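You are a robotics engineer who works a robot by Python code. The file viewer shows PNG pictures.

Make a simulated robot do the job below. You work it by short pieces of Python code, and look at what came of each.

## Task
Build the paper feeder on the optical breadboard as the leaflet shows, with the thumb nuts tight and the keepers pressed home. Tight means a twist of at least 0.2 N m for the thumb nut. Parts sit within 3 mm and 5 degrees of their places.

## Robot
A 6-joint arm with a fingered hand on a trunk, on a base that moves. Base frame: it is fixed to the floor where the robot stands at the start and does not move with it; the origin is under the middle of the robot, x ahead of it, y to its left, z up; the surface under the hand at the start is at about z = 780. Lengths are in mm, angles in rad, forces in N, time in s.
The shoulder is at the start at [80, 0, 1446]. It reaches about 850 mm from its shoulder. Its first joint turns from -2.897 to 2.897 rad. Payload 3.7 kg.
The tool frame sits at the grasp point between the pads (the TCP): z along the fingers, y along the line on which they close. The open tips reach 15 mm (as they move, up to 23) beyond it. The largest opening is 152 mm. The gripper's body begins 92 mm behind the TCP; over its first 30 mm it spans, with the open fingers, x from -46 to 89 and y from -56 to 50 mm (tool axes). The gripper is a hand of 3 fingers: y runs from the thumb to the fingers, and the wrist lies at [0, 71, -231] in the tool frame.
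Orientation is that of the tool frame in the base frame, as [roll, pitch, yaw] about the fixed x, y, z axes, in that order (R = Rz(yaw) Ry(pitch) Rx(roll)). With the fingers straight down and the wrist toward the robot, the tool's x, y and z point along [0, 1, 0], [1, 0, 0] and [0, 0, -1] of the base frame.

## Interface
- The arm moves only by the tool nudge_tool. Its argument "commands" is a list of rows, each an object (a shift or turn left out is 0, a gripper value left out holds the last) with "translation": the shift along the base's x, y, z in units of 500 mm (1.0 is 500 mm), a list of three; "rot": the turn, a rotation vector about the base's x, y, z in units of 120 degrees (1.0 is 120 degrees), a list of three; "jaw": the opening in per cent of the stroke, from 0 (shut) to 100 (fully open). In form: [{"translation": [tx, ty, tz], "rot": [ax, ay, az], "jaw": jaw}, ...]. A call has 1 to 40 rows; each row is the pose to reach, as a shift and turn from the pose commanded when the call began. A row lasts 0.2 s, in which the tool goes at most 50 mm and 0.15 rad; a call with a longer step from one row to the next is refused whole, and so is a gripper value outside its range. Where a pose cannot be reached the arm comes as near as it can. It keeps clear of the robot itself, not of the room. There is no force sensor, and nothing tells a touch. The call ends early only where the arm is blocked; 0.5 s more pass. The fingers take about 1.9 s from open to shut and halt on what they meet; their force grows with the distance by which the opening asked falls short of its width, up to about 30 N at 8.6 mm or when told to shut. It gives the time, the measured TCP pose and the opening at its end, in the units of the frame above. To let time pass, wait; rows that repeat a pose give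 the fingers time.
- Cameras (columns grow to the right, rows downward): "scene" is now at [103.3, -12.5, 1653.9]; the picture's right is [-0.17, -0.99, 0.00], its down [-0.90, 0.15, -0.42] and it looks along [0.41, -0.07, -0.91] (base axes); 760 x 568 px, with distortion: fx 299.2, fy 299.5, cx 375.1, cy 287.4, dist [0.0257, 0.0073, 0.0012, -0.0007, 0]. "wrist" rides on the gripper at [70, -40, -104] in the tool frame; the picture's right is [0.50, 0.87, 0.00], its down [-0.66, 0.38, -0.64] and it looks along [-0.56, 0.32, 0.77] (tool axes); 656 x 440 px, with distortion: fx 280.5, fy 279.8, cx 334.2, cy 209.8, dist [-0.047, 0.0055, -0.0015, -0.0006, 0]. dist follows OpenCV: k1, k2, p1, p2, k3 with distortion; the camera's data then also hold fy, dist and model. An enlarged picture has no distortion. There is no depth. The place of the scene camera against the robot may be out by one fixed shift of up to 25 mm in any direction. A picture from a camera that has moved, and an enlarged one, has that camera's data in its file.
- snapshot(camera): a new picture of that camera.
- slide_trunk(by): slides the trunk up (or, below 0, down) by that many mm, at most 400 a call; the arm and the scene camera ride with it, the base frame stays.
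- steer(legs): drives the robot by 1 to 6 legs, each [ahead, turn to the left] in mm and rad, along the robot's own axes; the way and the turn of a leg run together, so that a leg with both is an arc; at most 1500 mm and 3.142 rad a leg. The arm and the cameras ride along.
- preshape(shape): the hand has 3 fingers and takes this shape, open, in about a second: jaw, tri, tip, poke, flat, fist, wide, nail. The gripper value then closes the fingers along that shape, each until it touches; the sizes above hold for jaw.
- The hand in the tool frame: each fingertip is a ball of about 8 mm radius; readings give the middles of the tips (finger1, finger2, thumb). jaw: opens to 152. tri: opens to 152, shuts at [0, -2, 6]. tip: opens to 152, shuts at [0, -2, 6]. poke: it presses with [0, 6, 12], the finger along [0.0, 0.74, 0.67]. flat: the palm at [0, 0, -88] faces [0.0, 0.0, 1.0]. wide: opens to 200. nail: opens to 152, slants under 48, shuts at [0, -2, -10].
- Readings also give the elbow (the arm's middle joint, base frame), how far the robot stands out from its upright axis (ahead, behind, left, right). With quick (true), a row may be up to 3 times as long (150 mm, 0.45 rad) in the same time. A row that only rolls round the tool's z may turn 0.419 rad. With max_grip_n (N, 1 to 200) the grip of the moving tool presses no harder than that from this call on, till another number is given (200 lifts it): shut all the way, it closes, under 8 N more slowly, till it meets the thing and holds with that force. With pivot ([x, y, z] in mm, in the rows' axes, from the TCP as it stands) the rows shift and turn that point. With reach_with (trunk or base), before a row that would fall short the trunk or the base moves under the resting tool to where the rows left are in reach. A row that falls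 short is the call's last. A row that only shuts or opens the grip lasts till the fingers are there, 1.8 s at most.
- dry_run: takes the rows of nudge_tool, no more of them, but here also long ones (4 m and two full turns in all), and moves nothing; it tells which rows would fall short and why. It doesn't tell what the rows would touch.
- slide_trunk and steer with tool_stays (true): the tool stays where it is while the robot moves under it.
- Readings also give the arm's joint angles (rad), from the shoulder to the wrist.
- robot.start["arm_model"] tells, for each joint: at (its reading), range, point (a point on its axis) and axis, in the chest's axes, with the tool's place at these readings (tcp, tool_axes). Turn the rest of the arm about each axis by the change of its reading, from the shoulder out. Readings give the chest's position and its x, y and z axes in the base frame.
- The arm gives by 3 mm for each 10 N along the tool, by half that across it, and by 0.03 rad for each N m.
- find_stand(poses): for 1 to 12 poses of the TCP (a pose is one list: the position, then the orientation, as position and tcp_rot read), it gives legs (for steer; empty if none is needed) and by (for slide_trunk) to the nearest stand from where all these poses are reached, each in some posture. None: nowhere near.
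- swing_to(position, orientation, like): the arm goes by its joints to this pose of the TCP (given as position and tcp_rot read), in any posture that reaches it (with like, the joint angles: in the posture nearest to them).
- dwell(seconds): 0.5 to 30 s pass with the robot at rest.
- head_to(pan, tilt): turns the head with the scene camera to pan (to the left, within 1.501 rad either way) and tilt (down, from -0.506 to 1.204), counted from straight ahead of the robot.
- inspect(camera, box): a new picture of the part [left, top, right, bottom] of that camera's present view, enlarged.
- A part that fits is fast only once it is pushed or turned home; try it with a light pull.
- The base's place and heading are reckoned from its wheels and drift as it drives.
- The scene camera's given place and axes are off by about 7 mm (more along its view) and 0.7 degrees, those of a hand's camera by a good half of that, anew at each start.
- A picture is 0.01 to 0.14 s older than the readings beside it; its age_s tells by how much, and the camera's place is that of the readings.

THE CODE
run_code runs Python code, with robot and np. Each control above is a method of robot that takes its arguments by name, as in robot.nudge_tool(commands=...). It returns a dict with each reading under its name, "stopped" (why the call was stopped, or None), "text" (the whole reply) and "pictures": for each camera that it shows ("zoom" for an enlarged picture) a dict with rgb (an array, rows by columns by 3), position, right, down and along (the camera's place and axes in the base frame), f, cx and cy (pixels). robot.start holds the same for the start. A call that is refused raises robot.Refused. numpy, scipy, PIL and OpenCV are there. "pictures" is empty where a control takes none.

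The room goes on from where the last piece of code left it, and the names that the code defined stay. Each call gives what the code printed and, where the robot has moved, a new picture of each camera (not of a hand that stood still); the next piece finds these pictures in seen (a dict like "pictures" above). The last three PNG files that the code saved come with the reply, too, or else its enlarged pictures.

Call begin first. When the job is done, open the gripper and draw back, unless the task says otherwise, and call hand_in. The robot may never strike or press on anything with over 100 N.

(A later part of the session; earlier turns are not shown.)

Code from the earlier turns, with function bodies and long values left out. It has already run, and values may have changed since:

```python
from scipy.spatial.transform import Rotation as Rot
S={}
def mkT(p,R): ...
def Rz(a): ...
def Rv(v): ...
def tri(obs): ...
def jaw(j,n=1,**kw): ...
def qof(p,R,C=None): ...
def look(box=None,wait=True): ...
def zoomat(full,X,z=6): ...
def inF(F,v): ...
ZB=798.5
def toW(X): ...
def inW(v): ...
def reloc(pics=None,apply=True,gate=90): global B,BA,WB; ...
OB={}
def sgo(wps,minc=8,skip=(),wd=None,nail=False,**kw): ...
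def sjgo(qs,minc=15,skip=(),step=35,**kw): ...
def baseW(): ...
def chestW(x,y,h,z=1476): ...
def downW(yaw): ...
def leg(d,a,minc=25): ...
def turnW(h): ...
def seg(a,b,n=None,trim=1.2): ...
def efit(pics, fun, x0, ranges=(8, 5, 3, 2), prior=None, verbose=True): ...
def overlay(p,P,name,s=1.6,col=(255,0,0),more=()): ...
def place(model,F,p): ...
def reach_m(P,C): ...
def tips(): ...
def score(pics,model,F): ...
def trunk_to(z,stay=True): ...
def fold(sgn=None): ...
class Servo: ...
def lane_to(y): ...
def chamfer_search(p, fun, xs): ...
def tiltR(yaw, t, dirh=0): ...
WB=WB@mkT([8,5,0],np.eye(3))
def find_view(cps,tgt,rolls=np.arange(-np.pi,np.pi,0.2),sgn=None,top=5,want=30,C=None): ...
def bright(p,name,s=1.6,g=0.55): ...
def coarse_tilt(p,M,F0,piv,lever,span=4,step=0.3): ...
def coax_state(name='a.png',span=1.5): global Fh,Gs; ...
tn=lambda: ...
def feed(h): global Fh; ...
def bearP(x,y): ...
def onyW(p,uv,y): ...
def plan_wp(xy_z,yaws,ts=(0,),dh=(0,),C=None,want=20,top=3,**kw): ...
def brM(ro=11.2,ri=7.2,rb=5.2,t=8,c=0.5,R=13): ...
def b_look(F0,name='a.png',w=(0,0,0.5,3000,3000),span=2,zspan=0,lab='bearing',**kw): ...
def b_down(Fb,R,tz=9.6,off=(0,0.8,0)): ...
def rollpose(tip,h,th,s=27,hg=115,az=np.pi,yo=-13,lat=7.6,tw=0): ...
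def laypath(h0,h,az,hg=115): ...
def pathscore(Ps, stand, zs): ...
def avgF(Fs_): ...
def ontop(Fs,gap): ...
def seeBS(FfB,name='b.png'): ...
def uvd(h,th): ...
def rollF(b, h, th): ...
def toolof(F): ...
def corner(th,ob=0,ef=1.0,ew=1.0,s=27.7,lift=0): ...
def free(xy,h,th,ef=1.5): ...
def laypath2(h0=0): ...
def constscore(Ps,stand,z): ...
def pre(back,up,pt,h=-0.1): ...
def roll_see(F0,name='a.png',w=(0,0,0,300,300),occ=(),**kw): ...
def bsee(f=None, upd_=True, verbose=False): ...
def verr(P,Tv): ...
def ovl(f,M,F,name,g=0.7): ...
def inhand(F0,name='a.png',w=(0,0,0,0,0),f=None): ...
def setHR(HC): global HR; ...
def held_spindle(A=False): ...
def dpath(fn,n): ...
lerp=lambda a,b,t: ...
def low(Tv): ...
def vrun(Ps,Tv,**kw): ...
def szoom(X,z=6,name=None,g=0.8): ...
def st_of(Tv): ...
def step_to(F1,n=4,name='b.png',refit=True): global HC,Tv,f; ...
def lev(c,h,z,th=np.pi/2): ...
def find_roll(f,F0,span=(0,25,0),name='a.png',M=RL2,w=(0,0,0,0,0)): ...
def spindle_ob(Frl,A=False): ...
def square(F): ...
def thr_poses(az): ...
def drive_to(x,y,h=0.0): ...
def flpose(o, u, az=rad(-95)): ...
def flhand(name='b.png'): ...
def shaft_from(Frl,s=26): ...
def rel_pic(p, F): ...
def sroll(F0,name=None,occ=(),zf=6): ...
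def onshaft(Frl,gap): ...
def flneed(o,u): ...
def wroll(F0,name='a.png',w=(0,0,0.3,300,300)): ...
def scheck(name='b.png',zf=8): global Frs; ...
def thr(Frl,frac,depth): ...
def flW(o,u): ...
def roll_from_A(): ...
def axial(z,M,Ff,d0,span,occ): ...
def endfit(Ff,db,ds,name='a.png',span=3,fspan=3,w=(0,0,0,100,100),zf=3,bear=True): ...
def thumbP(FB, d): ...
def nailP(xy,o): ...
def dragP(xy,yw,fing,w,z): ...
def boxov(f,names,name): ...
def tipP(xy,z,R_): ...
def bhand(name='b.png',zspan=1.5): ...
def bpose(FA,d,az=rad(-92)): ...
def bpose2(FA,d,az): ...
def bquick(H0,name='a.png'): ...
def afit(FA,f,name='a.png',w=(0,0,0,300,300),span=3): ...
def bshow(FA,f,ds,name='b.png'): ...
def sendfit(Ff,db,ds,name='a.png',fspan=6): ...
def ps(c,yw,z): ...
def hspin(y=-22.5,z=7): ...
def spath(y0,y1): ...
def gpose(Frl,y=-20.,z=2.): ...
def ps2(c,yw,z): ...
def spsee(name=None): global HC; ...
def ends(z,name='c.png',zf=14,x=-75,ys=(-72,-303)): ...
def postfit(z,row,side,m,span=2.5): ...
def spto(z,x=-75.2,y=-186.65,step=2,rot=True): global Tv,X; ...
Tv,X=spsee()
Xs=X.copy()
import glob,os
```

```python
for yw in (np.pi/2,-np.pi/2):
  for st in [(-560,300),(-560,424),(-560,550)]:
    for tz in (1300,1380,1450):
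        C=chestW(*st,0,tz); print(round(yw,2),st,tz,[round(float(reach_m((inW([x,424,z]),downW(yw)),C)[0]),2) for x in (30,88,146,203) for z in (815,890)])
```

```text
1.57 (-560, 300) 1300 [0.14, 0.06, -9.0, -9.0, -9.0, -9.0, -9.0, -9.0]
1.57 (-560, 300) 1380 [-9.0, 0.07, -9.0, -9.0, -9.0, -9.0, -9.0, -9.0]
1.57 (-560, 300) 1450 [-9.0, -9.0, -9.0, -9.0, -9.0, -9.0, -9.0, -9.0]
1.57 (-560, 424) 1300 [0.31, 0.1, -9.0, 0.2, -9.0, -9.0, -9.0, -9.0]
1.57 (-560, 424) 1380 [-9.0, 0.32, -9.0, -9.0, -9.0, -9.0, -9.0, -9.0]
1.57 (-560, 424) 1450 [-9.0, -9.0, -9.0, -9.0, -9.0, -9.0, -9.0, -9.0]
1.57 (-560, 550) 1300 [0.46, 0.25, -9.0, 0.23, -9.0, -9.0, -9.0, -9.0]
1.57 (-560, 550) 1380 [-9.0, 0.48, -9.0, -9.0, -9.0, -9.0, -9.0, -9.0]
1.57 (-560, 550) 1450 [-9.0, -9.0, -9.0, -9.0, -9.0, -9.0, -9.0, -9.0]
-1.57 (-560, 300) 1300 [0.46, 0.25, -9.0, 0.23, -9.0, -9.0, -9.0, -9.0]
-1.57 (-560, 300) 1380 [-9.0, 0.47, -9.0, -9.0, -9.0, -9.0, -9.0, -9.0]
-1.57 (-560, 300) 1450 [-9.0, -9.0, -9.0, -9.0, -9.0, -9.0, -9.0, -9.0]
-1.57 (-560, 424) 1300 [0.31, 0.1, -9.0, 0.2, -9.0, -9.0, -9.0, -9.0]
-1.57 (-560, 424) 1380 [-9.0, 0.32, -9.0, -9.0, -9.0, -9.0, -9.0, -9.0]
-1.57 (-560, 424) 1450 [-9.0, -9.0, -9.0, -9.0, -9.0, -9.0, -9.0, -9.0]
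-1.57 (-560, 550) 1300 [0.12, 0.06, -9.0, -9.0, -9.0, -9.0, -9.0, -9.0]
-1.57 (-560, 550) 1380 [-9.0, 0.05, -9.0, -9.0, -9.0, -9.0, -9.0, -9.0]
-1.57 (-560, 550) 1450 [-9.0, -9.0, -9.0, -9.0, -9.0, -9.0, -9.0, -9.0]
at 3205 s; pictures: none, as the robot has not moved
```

```python
print({k:v for k,v in S['r'].items() if 'stand' in k or 'trunk' in k})
for yw,sy in [(-np.pi/2,300),(-np.pi/2,360),(np.pi/2,548)]:
  for sx in (-540,-510):
    for x in (30,88,146,203):
        best=[]
        for t in (0,0.1,0.2,0.3,0.45):
            b=max((min(reach_m((inW([x,424,z]),tiltR(yw,t,0)),chestW(sx,sy,0,tz))[0] for z in (812,850)),tz) for tz in range(1130,1400,20))
            best.append((round(float(b[0]),2),b[1]))
        print(round(yw,2),sx,sy,x,best)
```

```text
{'trunk travel left (down, up)': [-837.0, 3.0], 'stands out': [458.0, 268.0, 304.0, 304.0]}
-1.57 -540 300 30 [(0.44, 1350), (0.53, 1370), (0.6, 1390), (0.54, 1390), (0.46, 1270)]
-1.57 -540 300 88 [(0.34, 1250), (0.45, 1290), (0.52, 1310), (0.62, 1330), (0.63, 1330)]
-1.57 -540 300 146 [(-9.0, 1390), (0.31, 1130), (0.41, 1190), (0.51, 1230), (0.62, 1270)]
-1.57 -540 300 203 [(-9.0, 1390), (-9.0, 1390), (-9.0, 1390), (0.04, 1130), (0.52, 1130)]
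-1.57 -510 300 30 [(0.5, 1390), (0.54, 1390), (0.51, 1370), (0.44, 1330), (0.38, 1250)]
-1.57 -510 300 88 [(0.41, 1310), (0.48, 1330), (0.57, 1350), (0.63, 1370), (0.53, 1290)]
-1.57 -510 300 146 [(0.28, 1170), (0.39, 1230), (0.48, 1270), (0.57, 1290), (0.69, 1310)]
-1.57 -510 300 203 [(-9.0, 1390), (-9.0, 1390), (0.26, 1130), (0.45, 1170), (0.59, 1210)]
-1.57 -540 360 30 [(0.37, 1370), (0.46, 1390), (0.54, 1390), (0.53, 1390), (0.43, 1290)]
-1.57 -540 360 88 [(0.31, 1270), (0.37, 1290), (0.48, 1330), (0.54, 1350), (0.61, 1330)]
-1.57 -540 360 146 [(-9.0, 1390), (0.27, 1150), (0.38, 1210), (0.48, 1250), (0.58, 1270)]
-1.57 -540 360 203 [(-9.0, 1390), (-9.0, 1390), (-9.0, 1390), (0.12, 1130), (0.49, 1150)]
-1.57 -510 360 30 [(0.41, 1390), (0.44, 1390), (0.49, 1390), (0.43, 1370), (0.35, 1290)]
-1.57 -510 360 88 [(0.33, 1330), (0.45, 1350), (0.52, 1370), (0.59, 1370), (0.52, 1390)]
-1.57 -510 360 146 [(0.24, 1190), (0.35, 1250), (0.42, 1270), (0.5, 1310), (0.62, 1310)]
-1.57 -510 360 203 [(-9.0, 1390), (-9.0, 1390), (0.3, 1130), (0.41, 1190), (0.56, 1230)]
1.57 -540 548 30 [(0.45, 1350), (0.53, 1370), (0.6, 1390), (0.54, 1390), (0.46, 1270)]
1.57 -540 548 88 [(0.34, 1250), (0.45, 1290), (0.53, 1310), (0.62, 1330), (0.63, 1330)]
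1.57 -540 548 146 [(-9.0, 1390), (0.31, 1130), (0.41, 1190), (0.51, 1230), (0.62, 1270)]
1.57 -540 548 203 [(-9.0, 1390), (-9.0, 1390), (-9.0, 1390), (0.04, 1130), (0.52, 1130)]
1.57 -510 548 30 [(0.5, 1390), (0.54, 1390), (0.51, 1370), (0.44, 1330), (0.38, 1250)]
1.57 -510 548 88 [(0.41, 1310), (0.48, 1330), (0.57, 1350), (0.63, 1370), (0.53, 1290)]
1.57 -510 548 146 [(0.28, 1170), (0.39, 1230), (0.48, 1270), (0.57, 1290), (0.69, 1310)]
1.57 -510 548 203 [(-9.0, 1390), (-9.0, 1390), (0.26, 1130), (0.45, 1170), (0.59, 1210)]
at 3205 s; pictures: none, as the robot has not moved
```

```python
f0=look(wait=False)
lane_to(300); turnW(0); reloc(); b=baseW(); print(b)
leg(-542-b[0],0); reloc(); print(baseW())
f1=look(wait=False)
C=chestW(*baseW(),1330)
out=find_view([inW([x,y,z]) for x,y,z in [(-50,330,930),(20,310,920),(-60,424,950),(0,290,880)]],inW([60,424,805]),C=C,sgn=-1,top=8)
```

```text
reloc: 542 of 2106, turn -0.0032, shift [0.7  3.55] at [-59. 158.] spread [146. 532.]
[-622.92  299.54   -0.01]
reloc: 664 of 2316, turn 0.0001, shift [-3.9   0.52] at [-62. 222.] spread [143. 594.]
[-538.17  298.59   -0.01]
at 3218 s; pictures: scene, wrist
```

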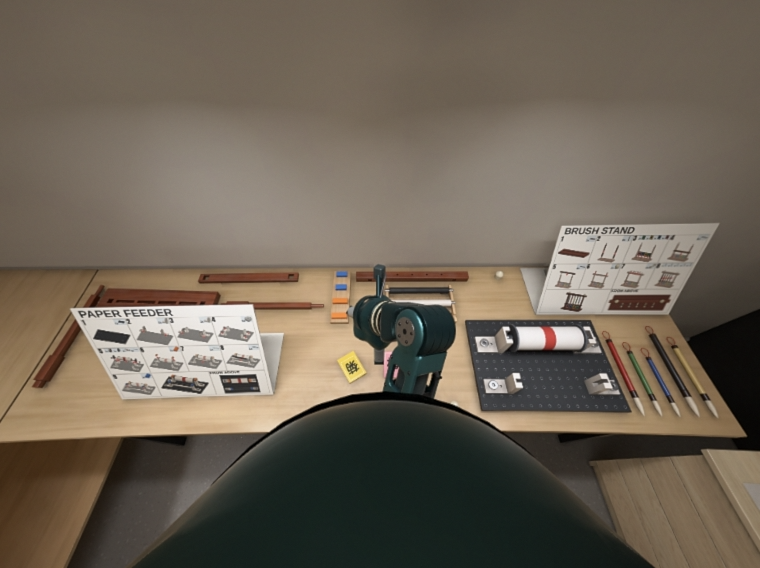

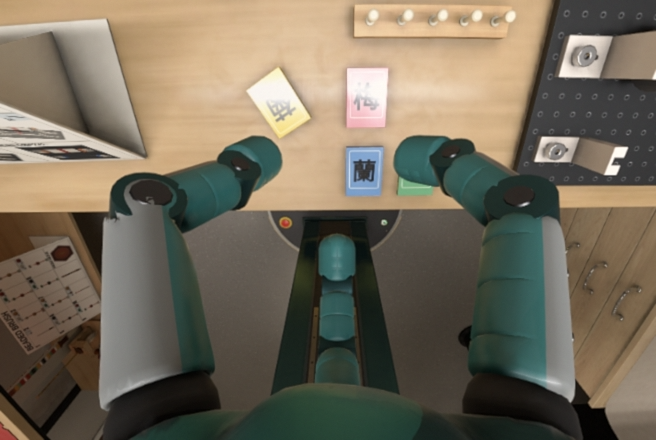

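```python
C=chestW(*baseW(),1310)
Pa=(inW([70,424,900]),downW(-np.pi/2)); print(reach_m(Pa,C))
Pm=(inW([-20,380,1080]),tiltR(-1.9,0.3,0)); print(reach_m(Pm,S['C']))
trunk_to(1310,False); print(toW(S['p']))
sjgo([qof(*Pa)],step=28)
f=look(); z=zoomat(f,inW([60,424,810]),2.2); bright(z,'a.png',g=0.9)
sz=szoom(inW([100,424,805]),6,'c.png')
```

```text
(np.float64(0.3038161329163336), array([-0.11,  0.8 ,  0.  ,  1.03,  0.7 , -1.7 ,  1.82]))
(np.float64(0.3641343732686271), array([-0.05,  0.27,  0.  ,  1.99,  0.63, -1.64,  2.09]))
[-157.4  295.4  926.3]
clear:
at 3224 s; pictures: scene, wrist, a.png, c.png
```

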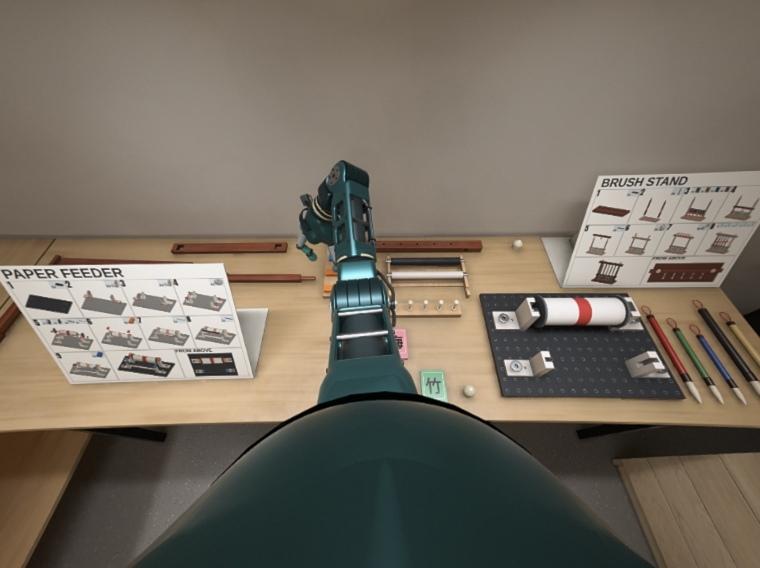

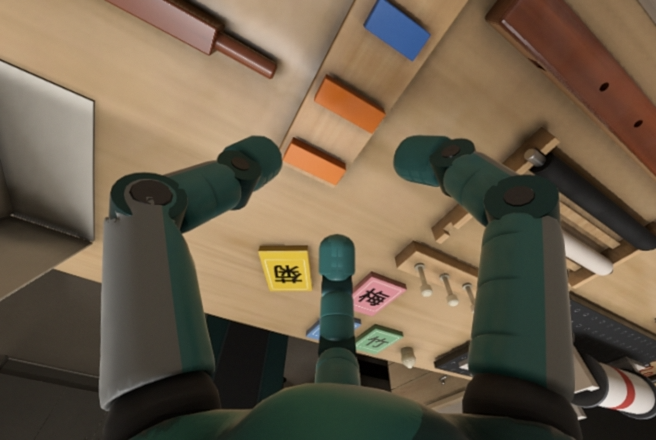

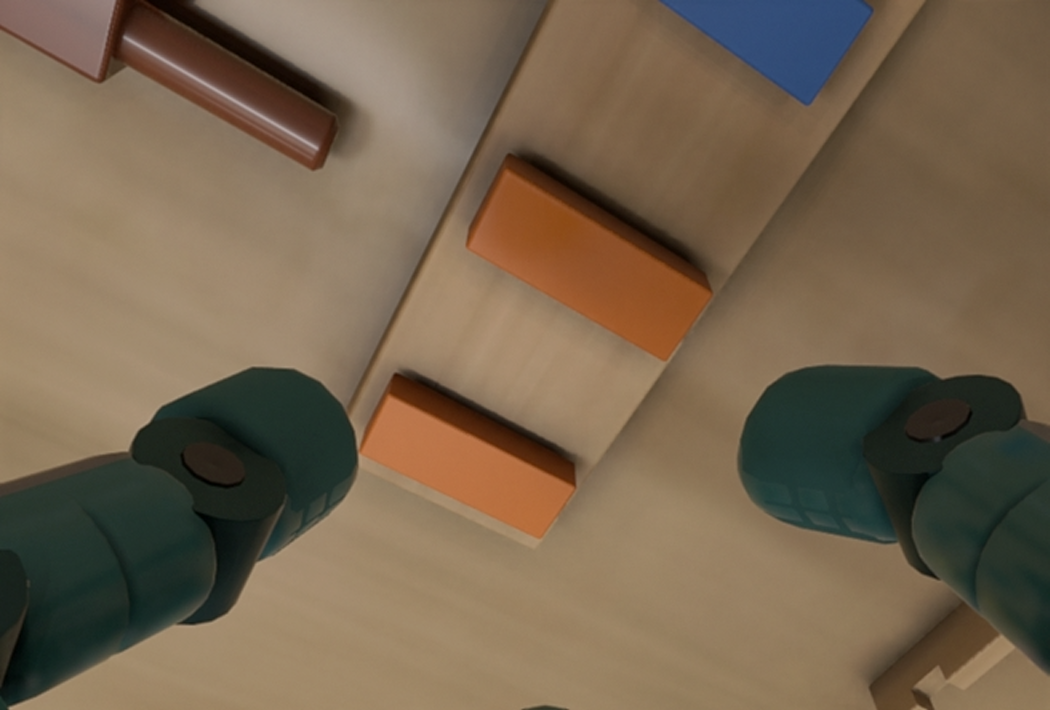

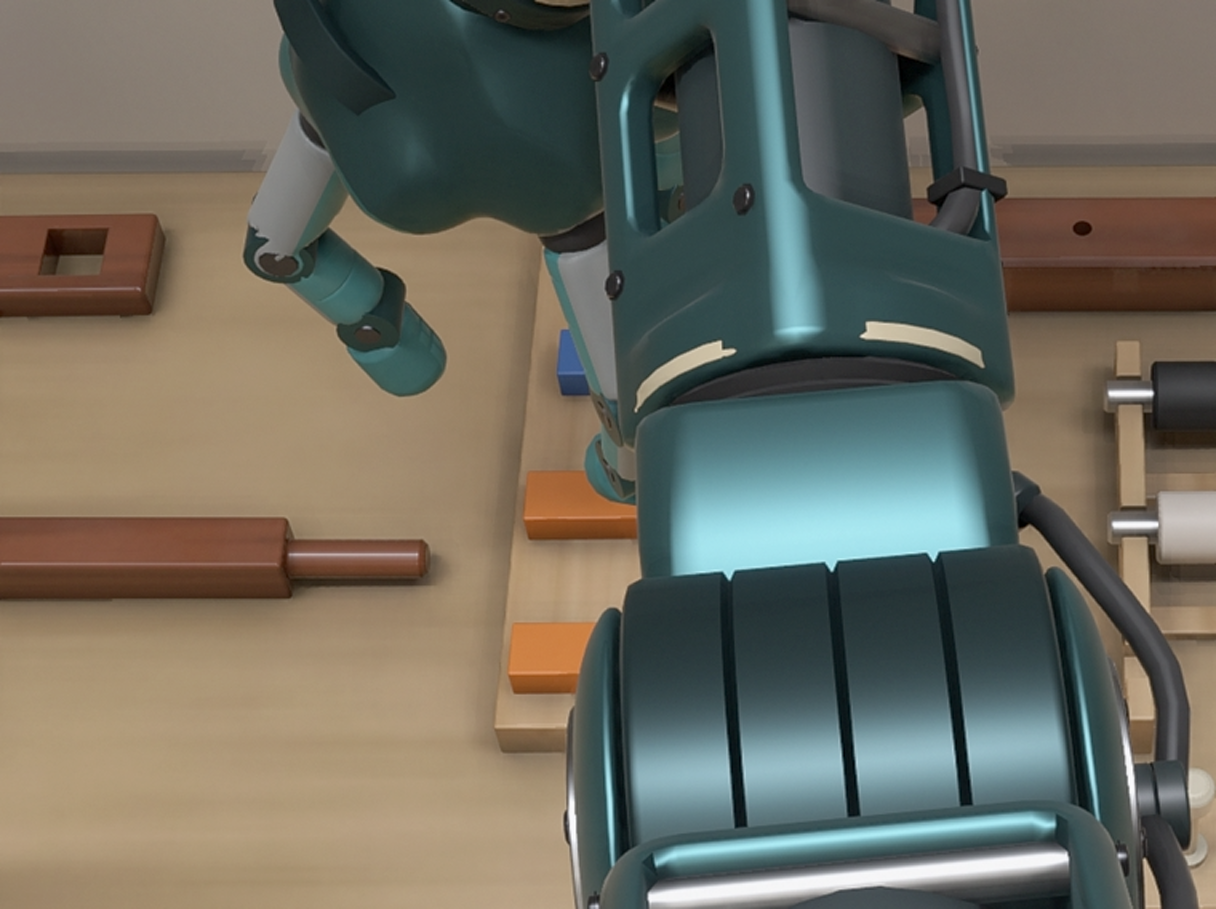

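```python
V=[f]; VZ=[z]
for Pq in [(inW([75,410,860]),tiltR(-1.1,0.15,0)),(inW([20,424,865]),downW(-np.pi/2))]:
    print(reach_m(Pq,S['C'])[0]); sgo([Pq],minc=12); f=look(); V.append(f); VZ.append(zoomat(f,inW([60,424,805]),1.6))
bright(VZ[1],'a.png',g=0.9); bright(VZ[2],'b.png',g=0.9)
```

```text
0.22429080955106184
clear: krack 31(th0@6)
0.27087597126104845
clear: krack 34(th0@0)
at 3228 s; pictures: scene, wrist, a.png, b.png
```

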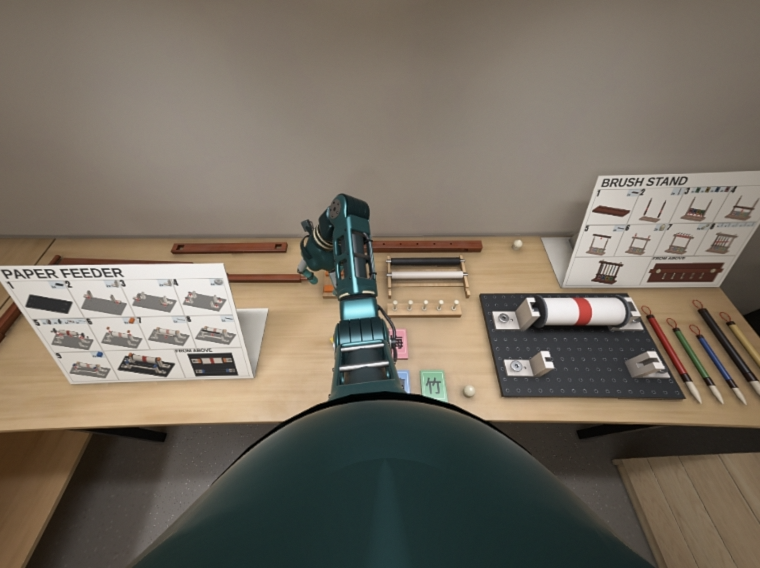

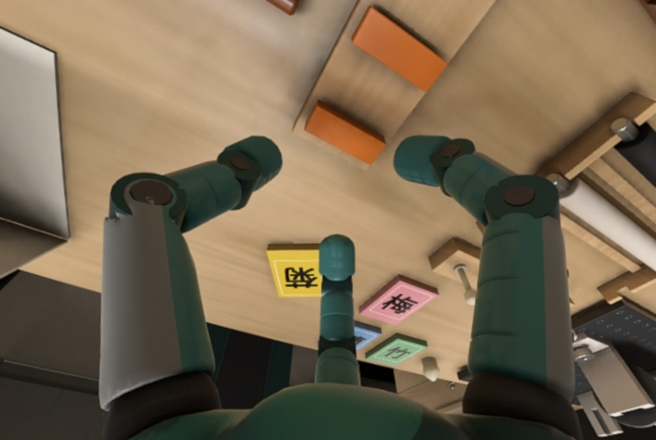

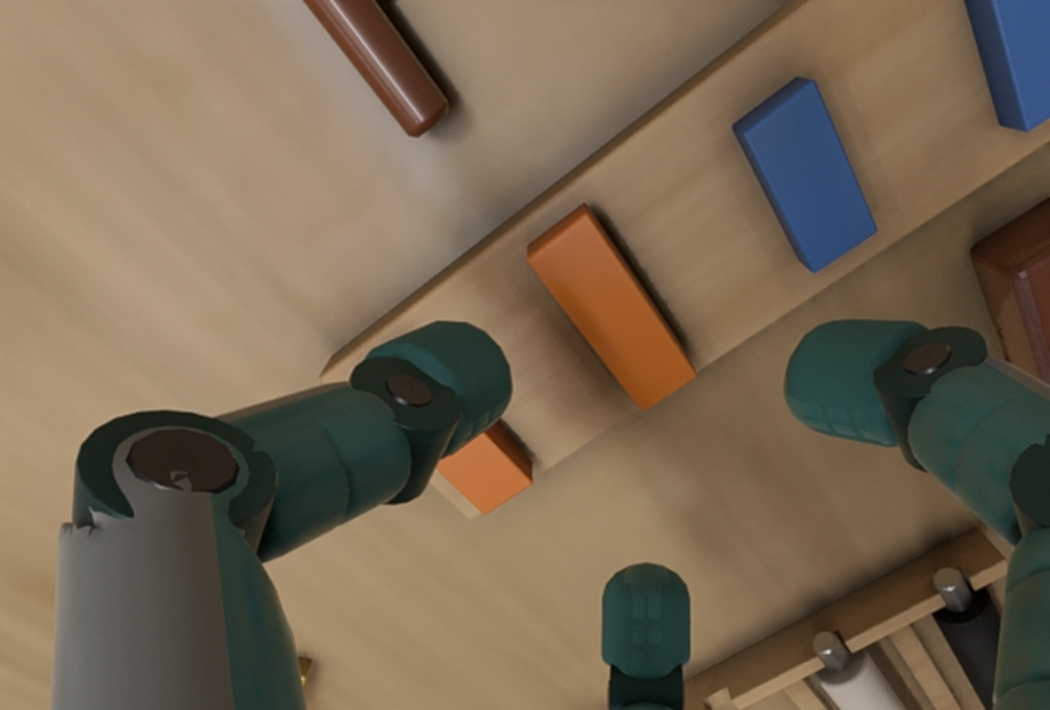

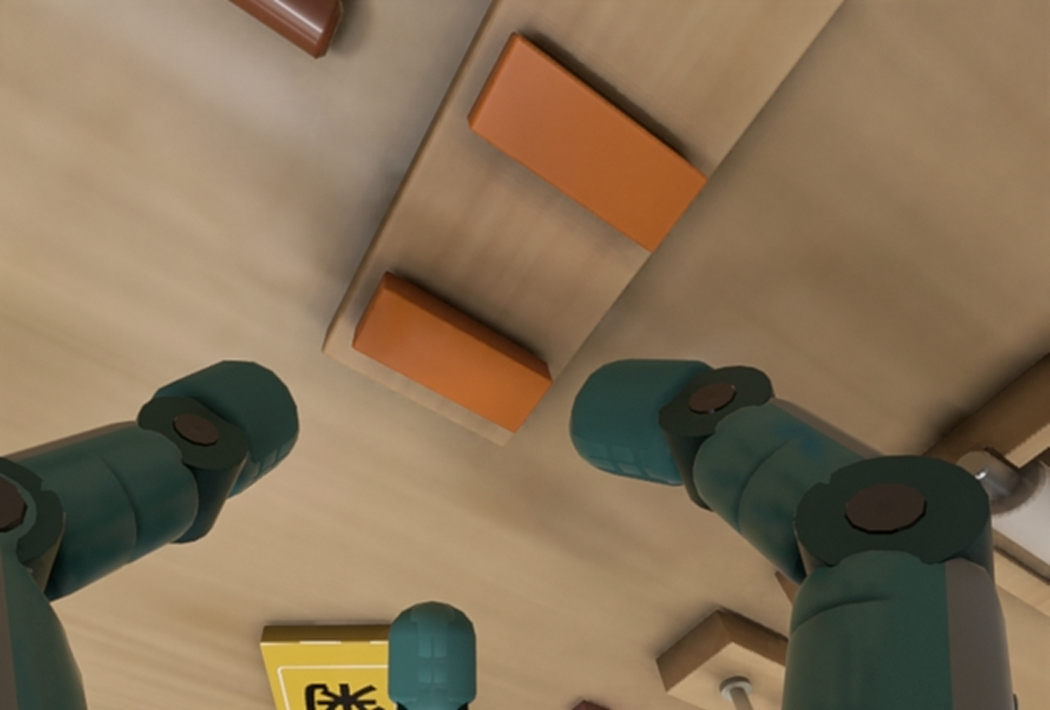

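```python
for a,b,c in [((515,33),(583,205),(512,160)),((707,181),(694,373),(711,293)),((652,251),(645,410),(667,361)),((470,121),(528,252),(469,243))]:
    Xc,e=tri([(VZ[2],np.array(a)/1.6),(VZ[1],np.array(b)/1.6),(VZ[0],np.array(c)/1.6)]); print(toW(Xc),e)
def kmodel(L,Wd,H,n=1.2):
    l,w=L/2,Wd/2; E=[]
    for z in (0,-H):
        for s in (1,-1): E+=[seg((-l,s*w,z),(l,s*w,z),int(L/n)),seg((s*l,-w,z),(s*l,w,z),int(Wd/n))]
    for s in (1,-1):
        for t in (1,-1): E+=[seg((s*l,t*w,0),(s*l,t*w,-H),int(H/n))]
    return np.vstack([x[0] for x in E]),np.vstack([x[1] for x in E]),[((-l,-w,-H),(l,w,0))]
```

```text
[ 92.22 446.19 799.53] [0.3, 0.5, 0.8]
[ 92.32 397.27 806.84] [0.4, 0.6, 0.2]
[ 75.85 397.38 808.59] [0.6, 0.7, 0.4]
[ 75.97 446.72 806.98] [0.3, 0.7, 0.7]
at 3228 s; pictures: none, as the robot has not moved
```

```python
def kF(x,y,z,a): return WB@mkT([x,y,z],Rz(a))
def kfun(x,p):
    out=[]
    for i,(L,Wd,H) in enumerate([x[12:15],x[12:15],x[15:18]]):
        m0=kmodel(*([50,17.4,12],[50,17.4,12],[37.6,17.4,12])[i]); sc=np.array([L,Wd,H])/np.array(([50,17.4,12],[50,17.4,12],[37.6,17.4,12])[i])
        m=(m0[0]*sc,m0[1],[((-L/2,-Wd/2,-H),(L/2,Wd/2,0))]); out.append(place(m,kF(*x[4*i:4*i+4]),p))
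    return tuple(np.concatenate([o[k] for o in out]) for k in range(3))
x0=np.array([27,422,807,np.pi/2, 84.5,422,807,np.pi/2, 142,422,807,np.pi/2, 49.6,17.4,12, 37.6,17.4,12])
pics=VZ+[V[0]]
xk,sd=efit(pics,kfun,x0,(14,10,6,4,2),prior=lambda x: np.tile((x[[2,6]]-x[[6,10]])*0.5,4))
print(xk.round(2).tolist()); print(sd.round(2).tolist())
for p,n in zip(VZ,'abc'): P,_,v=kfun(xk,p); overlay(p,P[v],n+'.png')
```

```text
efit n 2129 inl 1912 med 0.22
[29.12, 422.47, 808.65, 1.58, 83.87, 422.93, 808.97, 1.58, 138.44, 422.93, 810.44, 1.58, 50.32, 17.53, 0.0, 37.22, 17.53, 11.03]
[0.06, 0.04, 0.12, 0.0, 0.02, 0.04, 0.09, 0.0, 0.02, 0.05, 0.16, 0.0, 0.05, 0.02, 0.04, 0.09, 0.04, 0.25]
at 3228 s; pictures: a.png, b.png, c.png
```

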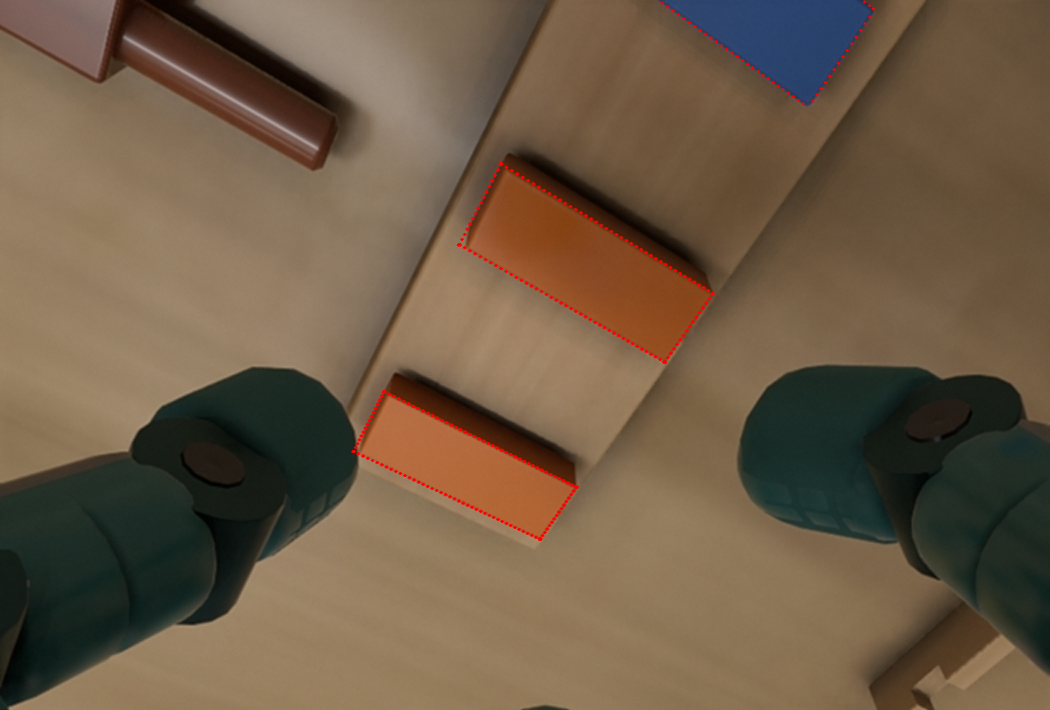

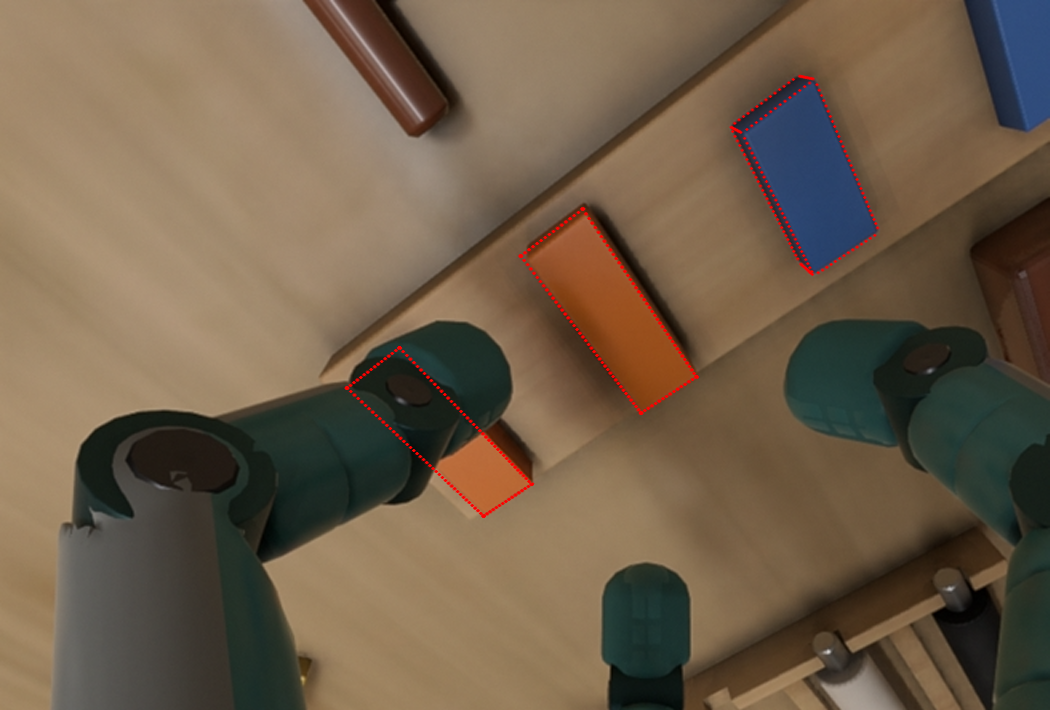

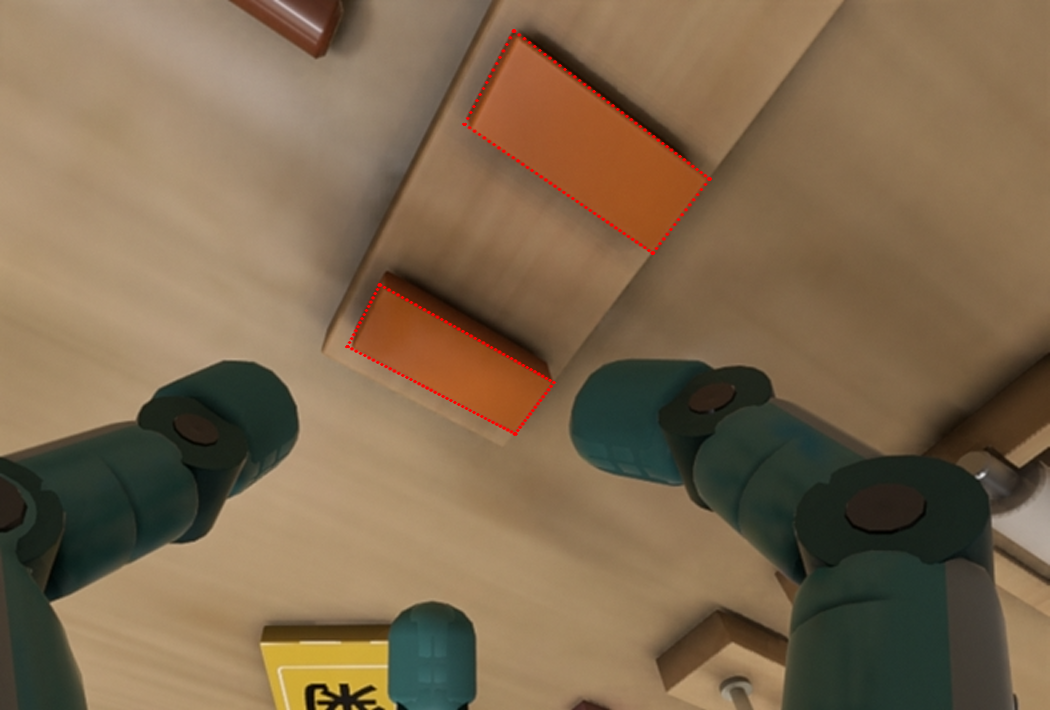

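```python
x0=xk.copy(); x0[12:15]=[49.6,17.4,12]; x0[[1,5]]=422.2
xk,sd=efit(pics,kfun,x0,(3,2,2),prior=lambda x: np.tile((x[[2,6]]-x[[6,10]])*0.5,4))
print(xk.round(2).tolist())
for p,n in zip(VZ,'abc'): P,_,v=kfun(xk,p); overlay(p,P[v],n+'.png')
```

```text
efit n 1666 inl 1547 med 0.21
[29.19, 422.0, 808.8, 1.58, 83.91, 422.35, 809.05, 1.58, 138.43, 422.93, 810.44, 1.58, 49.2, 17.48, 11.18, 37.22, 17.53, 11.04]
at 3228 s; pictures: a.png, b.png, c.png
```

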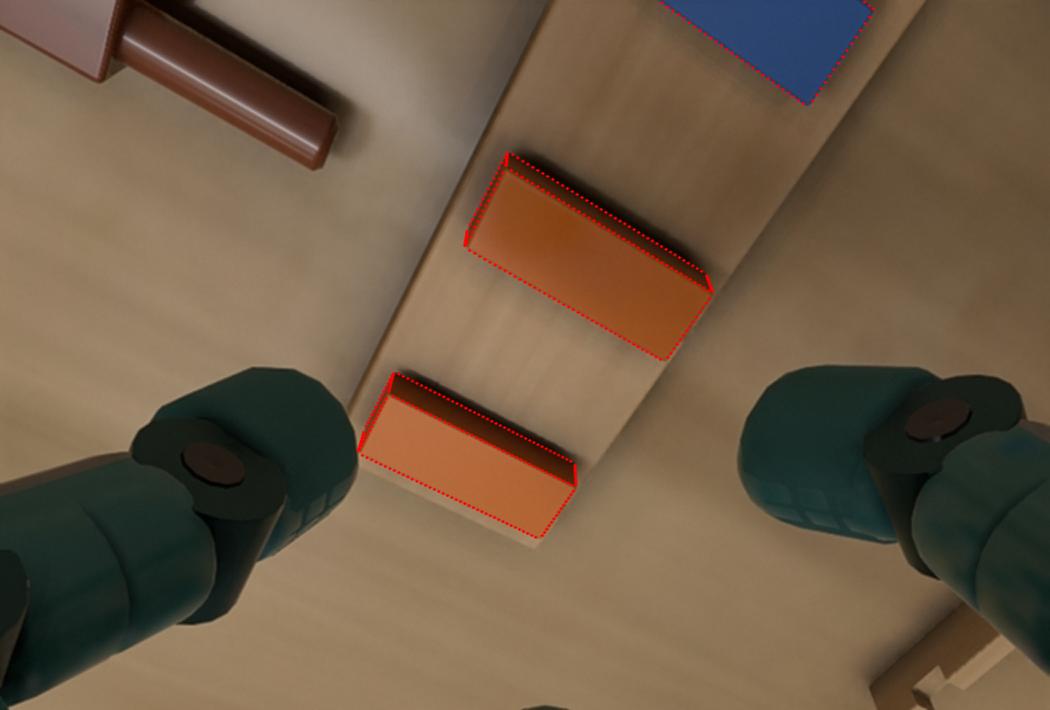

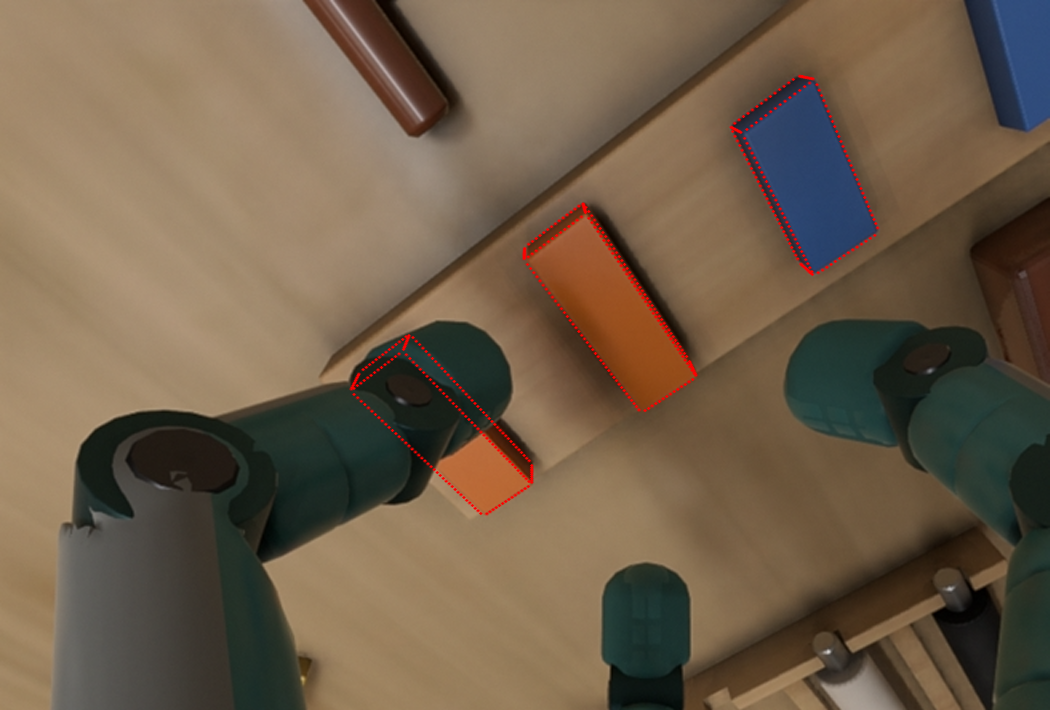

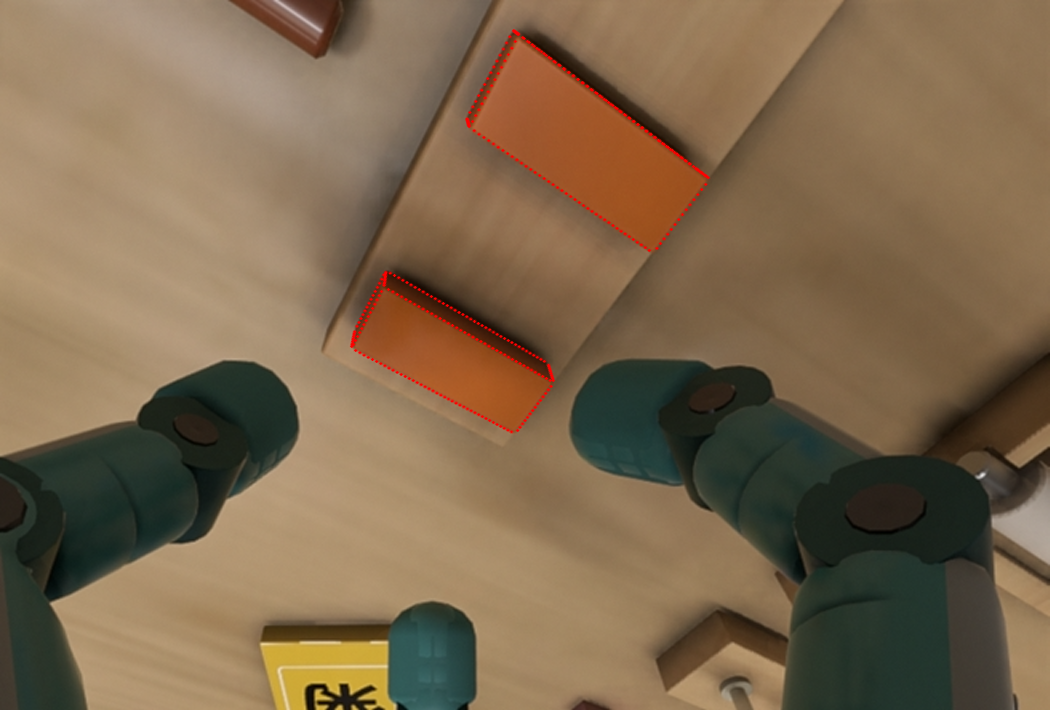

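```python
KO=kmodel(49.4,17.5,11.6); KB=kmodel(37.4,17.5,11.6)
def kfit(f,KM,F0,name='a.png',zf=3.2,ranges=(8,5,3,2),lab='keeper',w=(0,0,0,0,0,0),span=0):
    z=zoomat(f,inF(F0,[0,0,-4]),zf); w=np.array(w,float)
    if span:
        P,Tn,v=place(KM,F0,z); P=P[v];Tn=Tn[v]; one=np.ones(len(P),bool); g=np.arange(-span,span+.01,0.5)
        xs=[(a,b,c) for a in g for b in g for c in g[::2]]; sc=chamfer_search(z,lambda x,p:(P+F0[:3,:3]@np.array(x),Tn,one),xs); F0=F0@mkT(xs[sc.argmax()],np.eye(3)); ranges=ranges[1:]
    un=lambda x: F0@mkT(x[:3],Rv(x[3:6])); fun=lambda x,p: place(KM,un(x),p)
    x,sd=efit([z],fun,np.zeros(6),ranges,prior=lambda x: np.tile(x*(w+1e-3)/2,4),verbose=False); F=un(x)
    if name: P,_,v=fun(x,z); q=dict(z); q['rgb']=(255*(z['rgb']/255.)**0.8).astype(np.uint8); overlay(q,P[v],name)
    H=np.linalg.inv(z['Tt'])@F; s,m=score([z],KM,F)
    print(lab,'W',toW(F[:3,3]),'in tool',H[:3,3],'rot',(Rot.from_matrix(H[:3,:3]@KR.T).as_rotvec()*1000).round(),'fit %.0f/%d'%(s,m)); return F
KR=np.array([[0,-1,0],[-1,0,0],[0,0,-1.]]).T   # keeper axes in the tool: its x toward the thumb
print(np.linalg.det(KR))
def ktool(F,H): T=F@np.linalg.inv(H); return (T[:3,3],T[:3,:3])
K1=kF(29.2,422.0,808.8,1.58); K2=kF(83.9,422.35,809.05,1.58)
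HK0=mkT([0,-22.5,2.6],KR)
G=ktool(K1,HK0); print(toW(G[0]),reach_m(G,S['C'])[0])
jaw(68.5,1)
sgo([(G[0]+[0,0,30],G[1]),(G[0]+[0,0,12],G[1])],minc=3,skip=('krack',),step=15)
f=look(); K1=kfit(f,KO,K1,w=(0,0,0,300,300,0))
```

```text
1.0
[ 29.41 399.5  811.4 ] 0.3985923888923588
clear: table 27(f10@4), post1t 38(th0@4)
keeper W [ 29.18 421.41 808.28] in tool [  0.71 -20.46  13.13] rot [3. 2. 4.] fit 161/177
at 3231 s; pictures: scene, wrist, a.png
```

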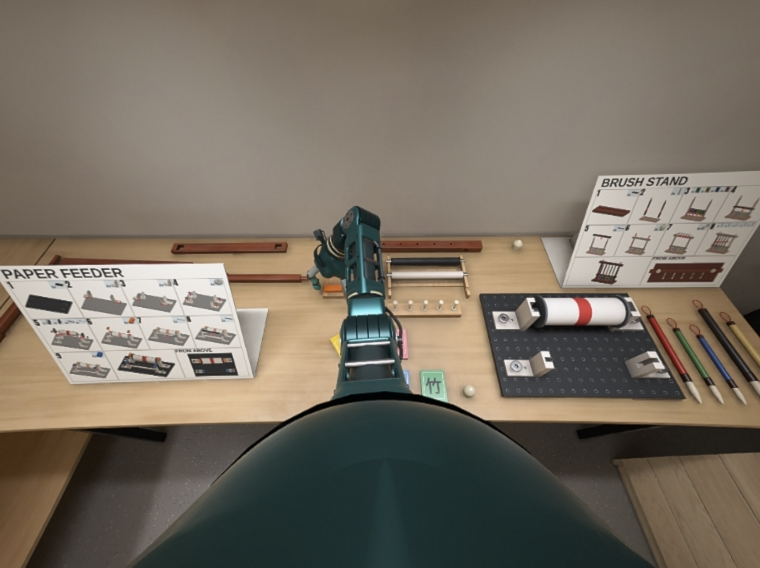

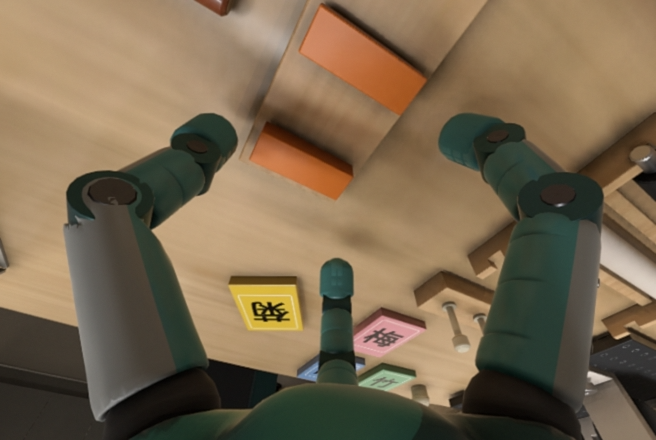

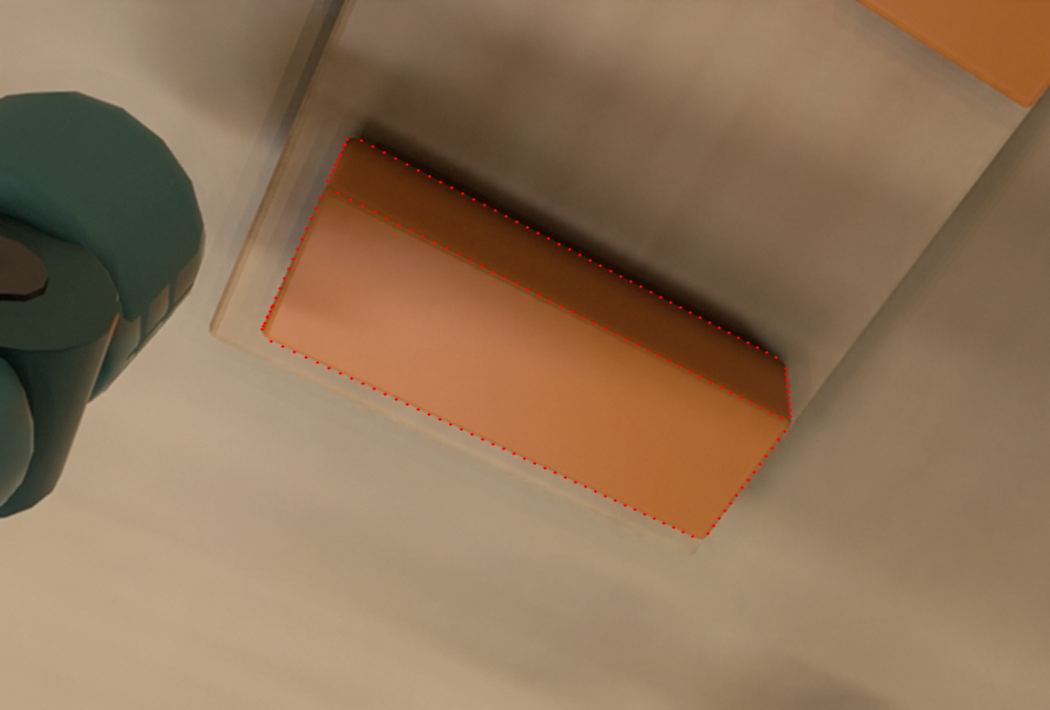

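```python
def kservo(K,KM,H,n=2,tol=0.4,name='a.png',w=(0,0,0,300,300,0)):
    sv=Servo()
    for i in range(n+1):
        f=look(wait=i>0); K=kfit(f,KM,K,name=name,w=w); T=K@np.linalg.inv(H); dp=T[:3,3]-f['Tt'][:3,3]; dr=Rot.from_matrix(T[:3,:3]@f['Tt'][:3,:3].T).as_rotvec()
        if (np.abs(dp).max()<tol and np.abs(dr).max()<0.012) or i==n: break
        sv.see(dp,dr); sv.move(step=4)
    return K
K1=kservo(K1,KO,HK0,3)
```

```text
keeper W [ 29.16 421.39 808.26] in tool [  0.69 -20.44  13.15] rot [2. 2. 3.] fit 155/175
keeper W [ 29.26 421.26 807.46] in tool [ -0.52 -23.19   3.16] rot [-0.  2.  2.] fit 148/170
keeper W [ 29.18 421.15 807.76] in tool [  0.51 -23.15   2.53] rot [-7. -4. -3.] fit 146/169
keeper W [ 29.32 421.67 807.5 ] in tool [ -0.61 -23.17   2.55] rot [-9. -5. -4.] fit 149/169
at 3234 s; pictures: scene, wrist, a.png
```

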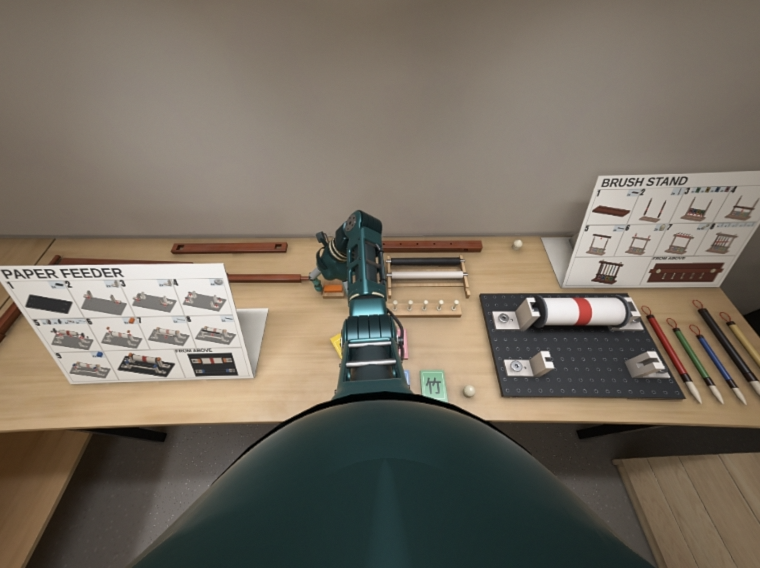

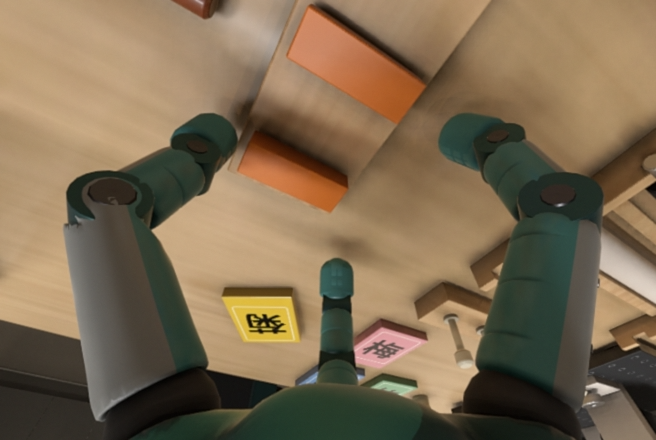

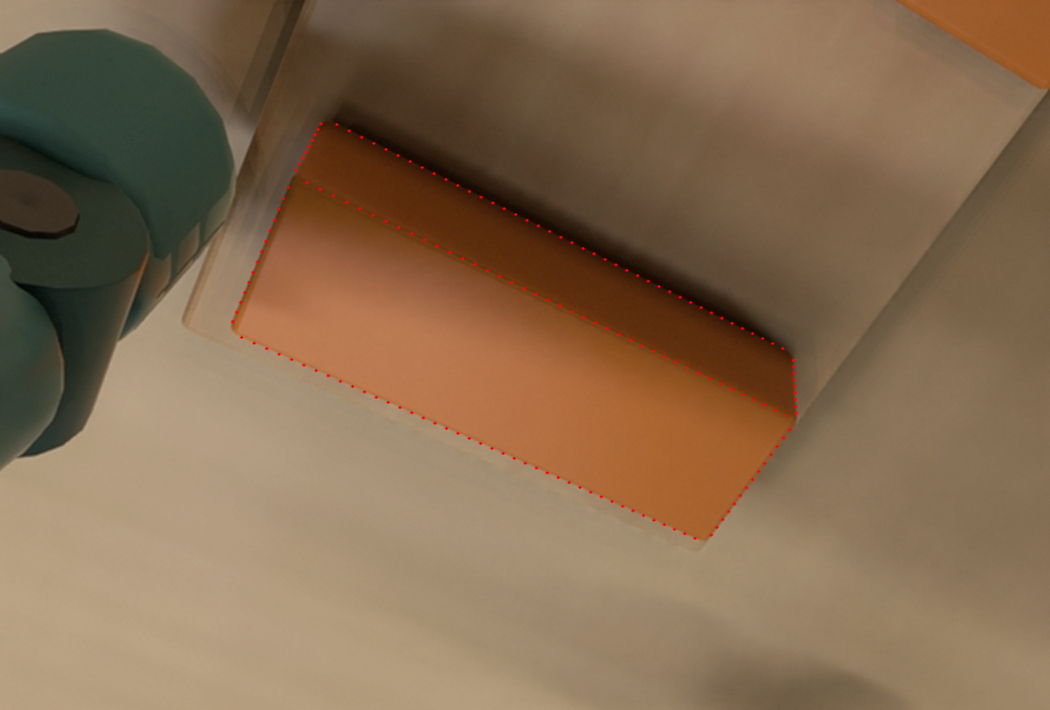

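```python
jaw(0,1,max_grip_n=7)
for i in range(5): tips()
f=look(wait=False); K1=kfit(f,KO,K1,span=2,zf=2.6)
```

```text
38.8 [[23.0, 13.0, 5.4], [-10.1, 5.6, 3.6], [-0.2, -29.6, 5.0]]
38.8 [[23.0, 13.0, 5.4], [-10.1, 5.6, 3.6], [-0.2, -29.6, 5.0]]
38.8 [[23.0, 13.0, 5.4], [-10.1, 5.6, 3.6], [-0.2, -29.6, 5.0]]
37.9 [[23.0, 13.0, 4.7], [-10.1, 5.6, 3.6], [-0.2, -29.6, 5.0]]
38.4 [[23.0, 13.0, 4.7], [-10.1, 5.6, 3.6], [-0.2, -29.6, 5.0]]
keeper W [ 31.33 423.57 807.3 ] in tool [  1.59 -24.71   3.69] rot [-167.    7. -110.] fit 17/169
at 3240 s; pictures: scene, wrist, a.png
```

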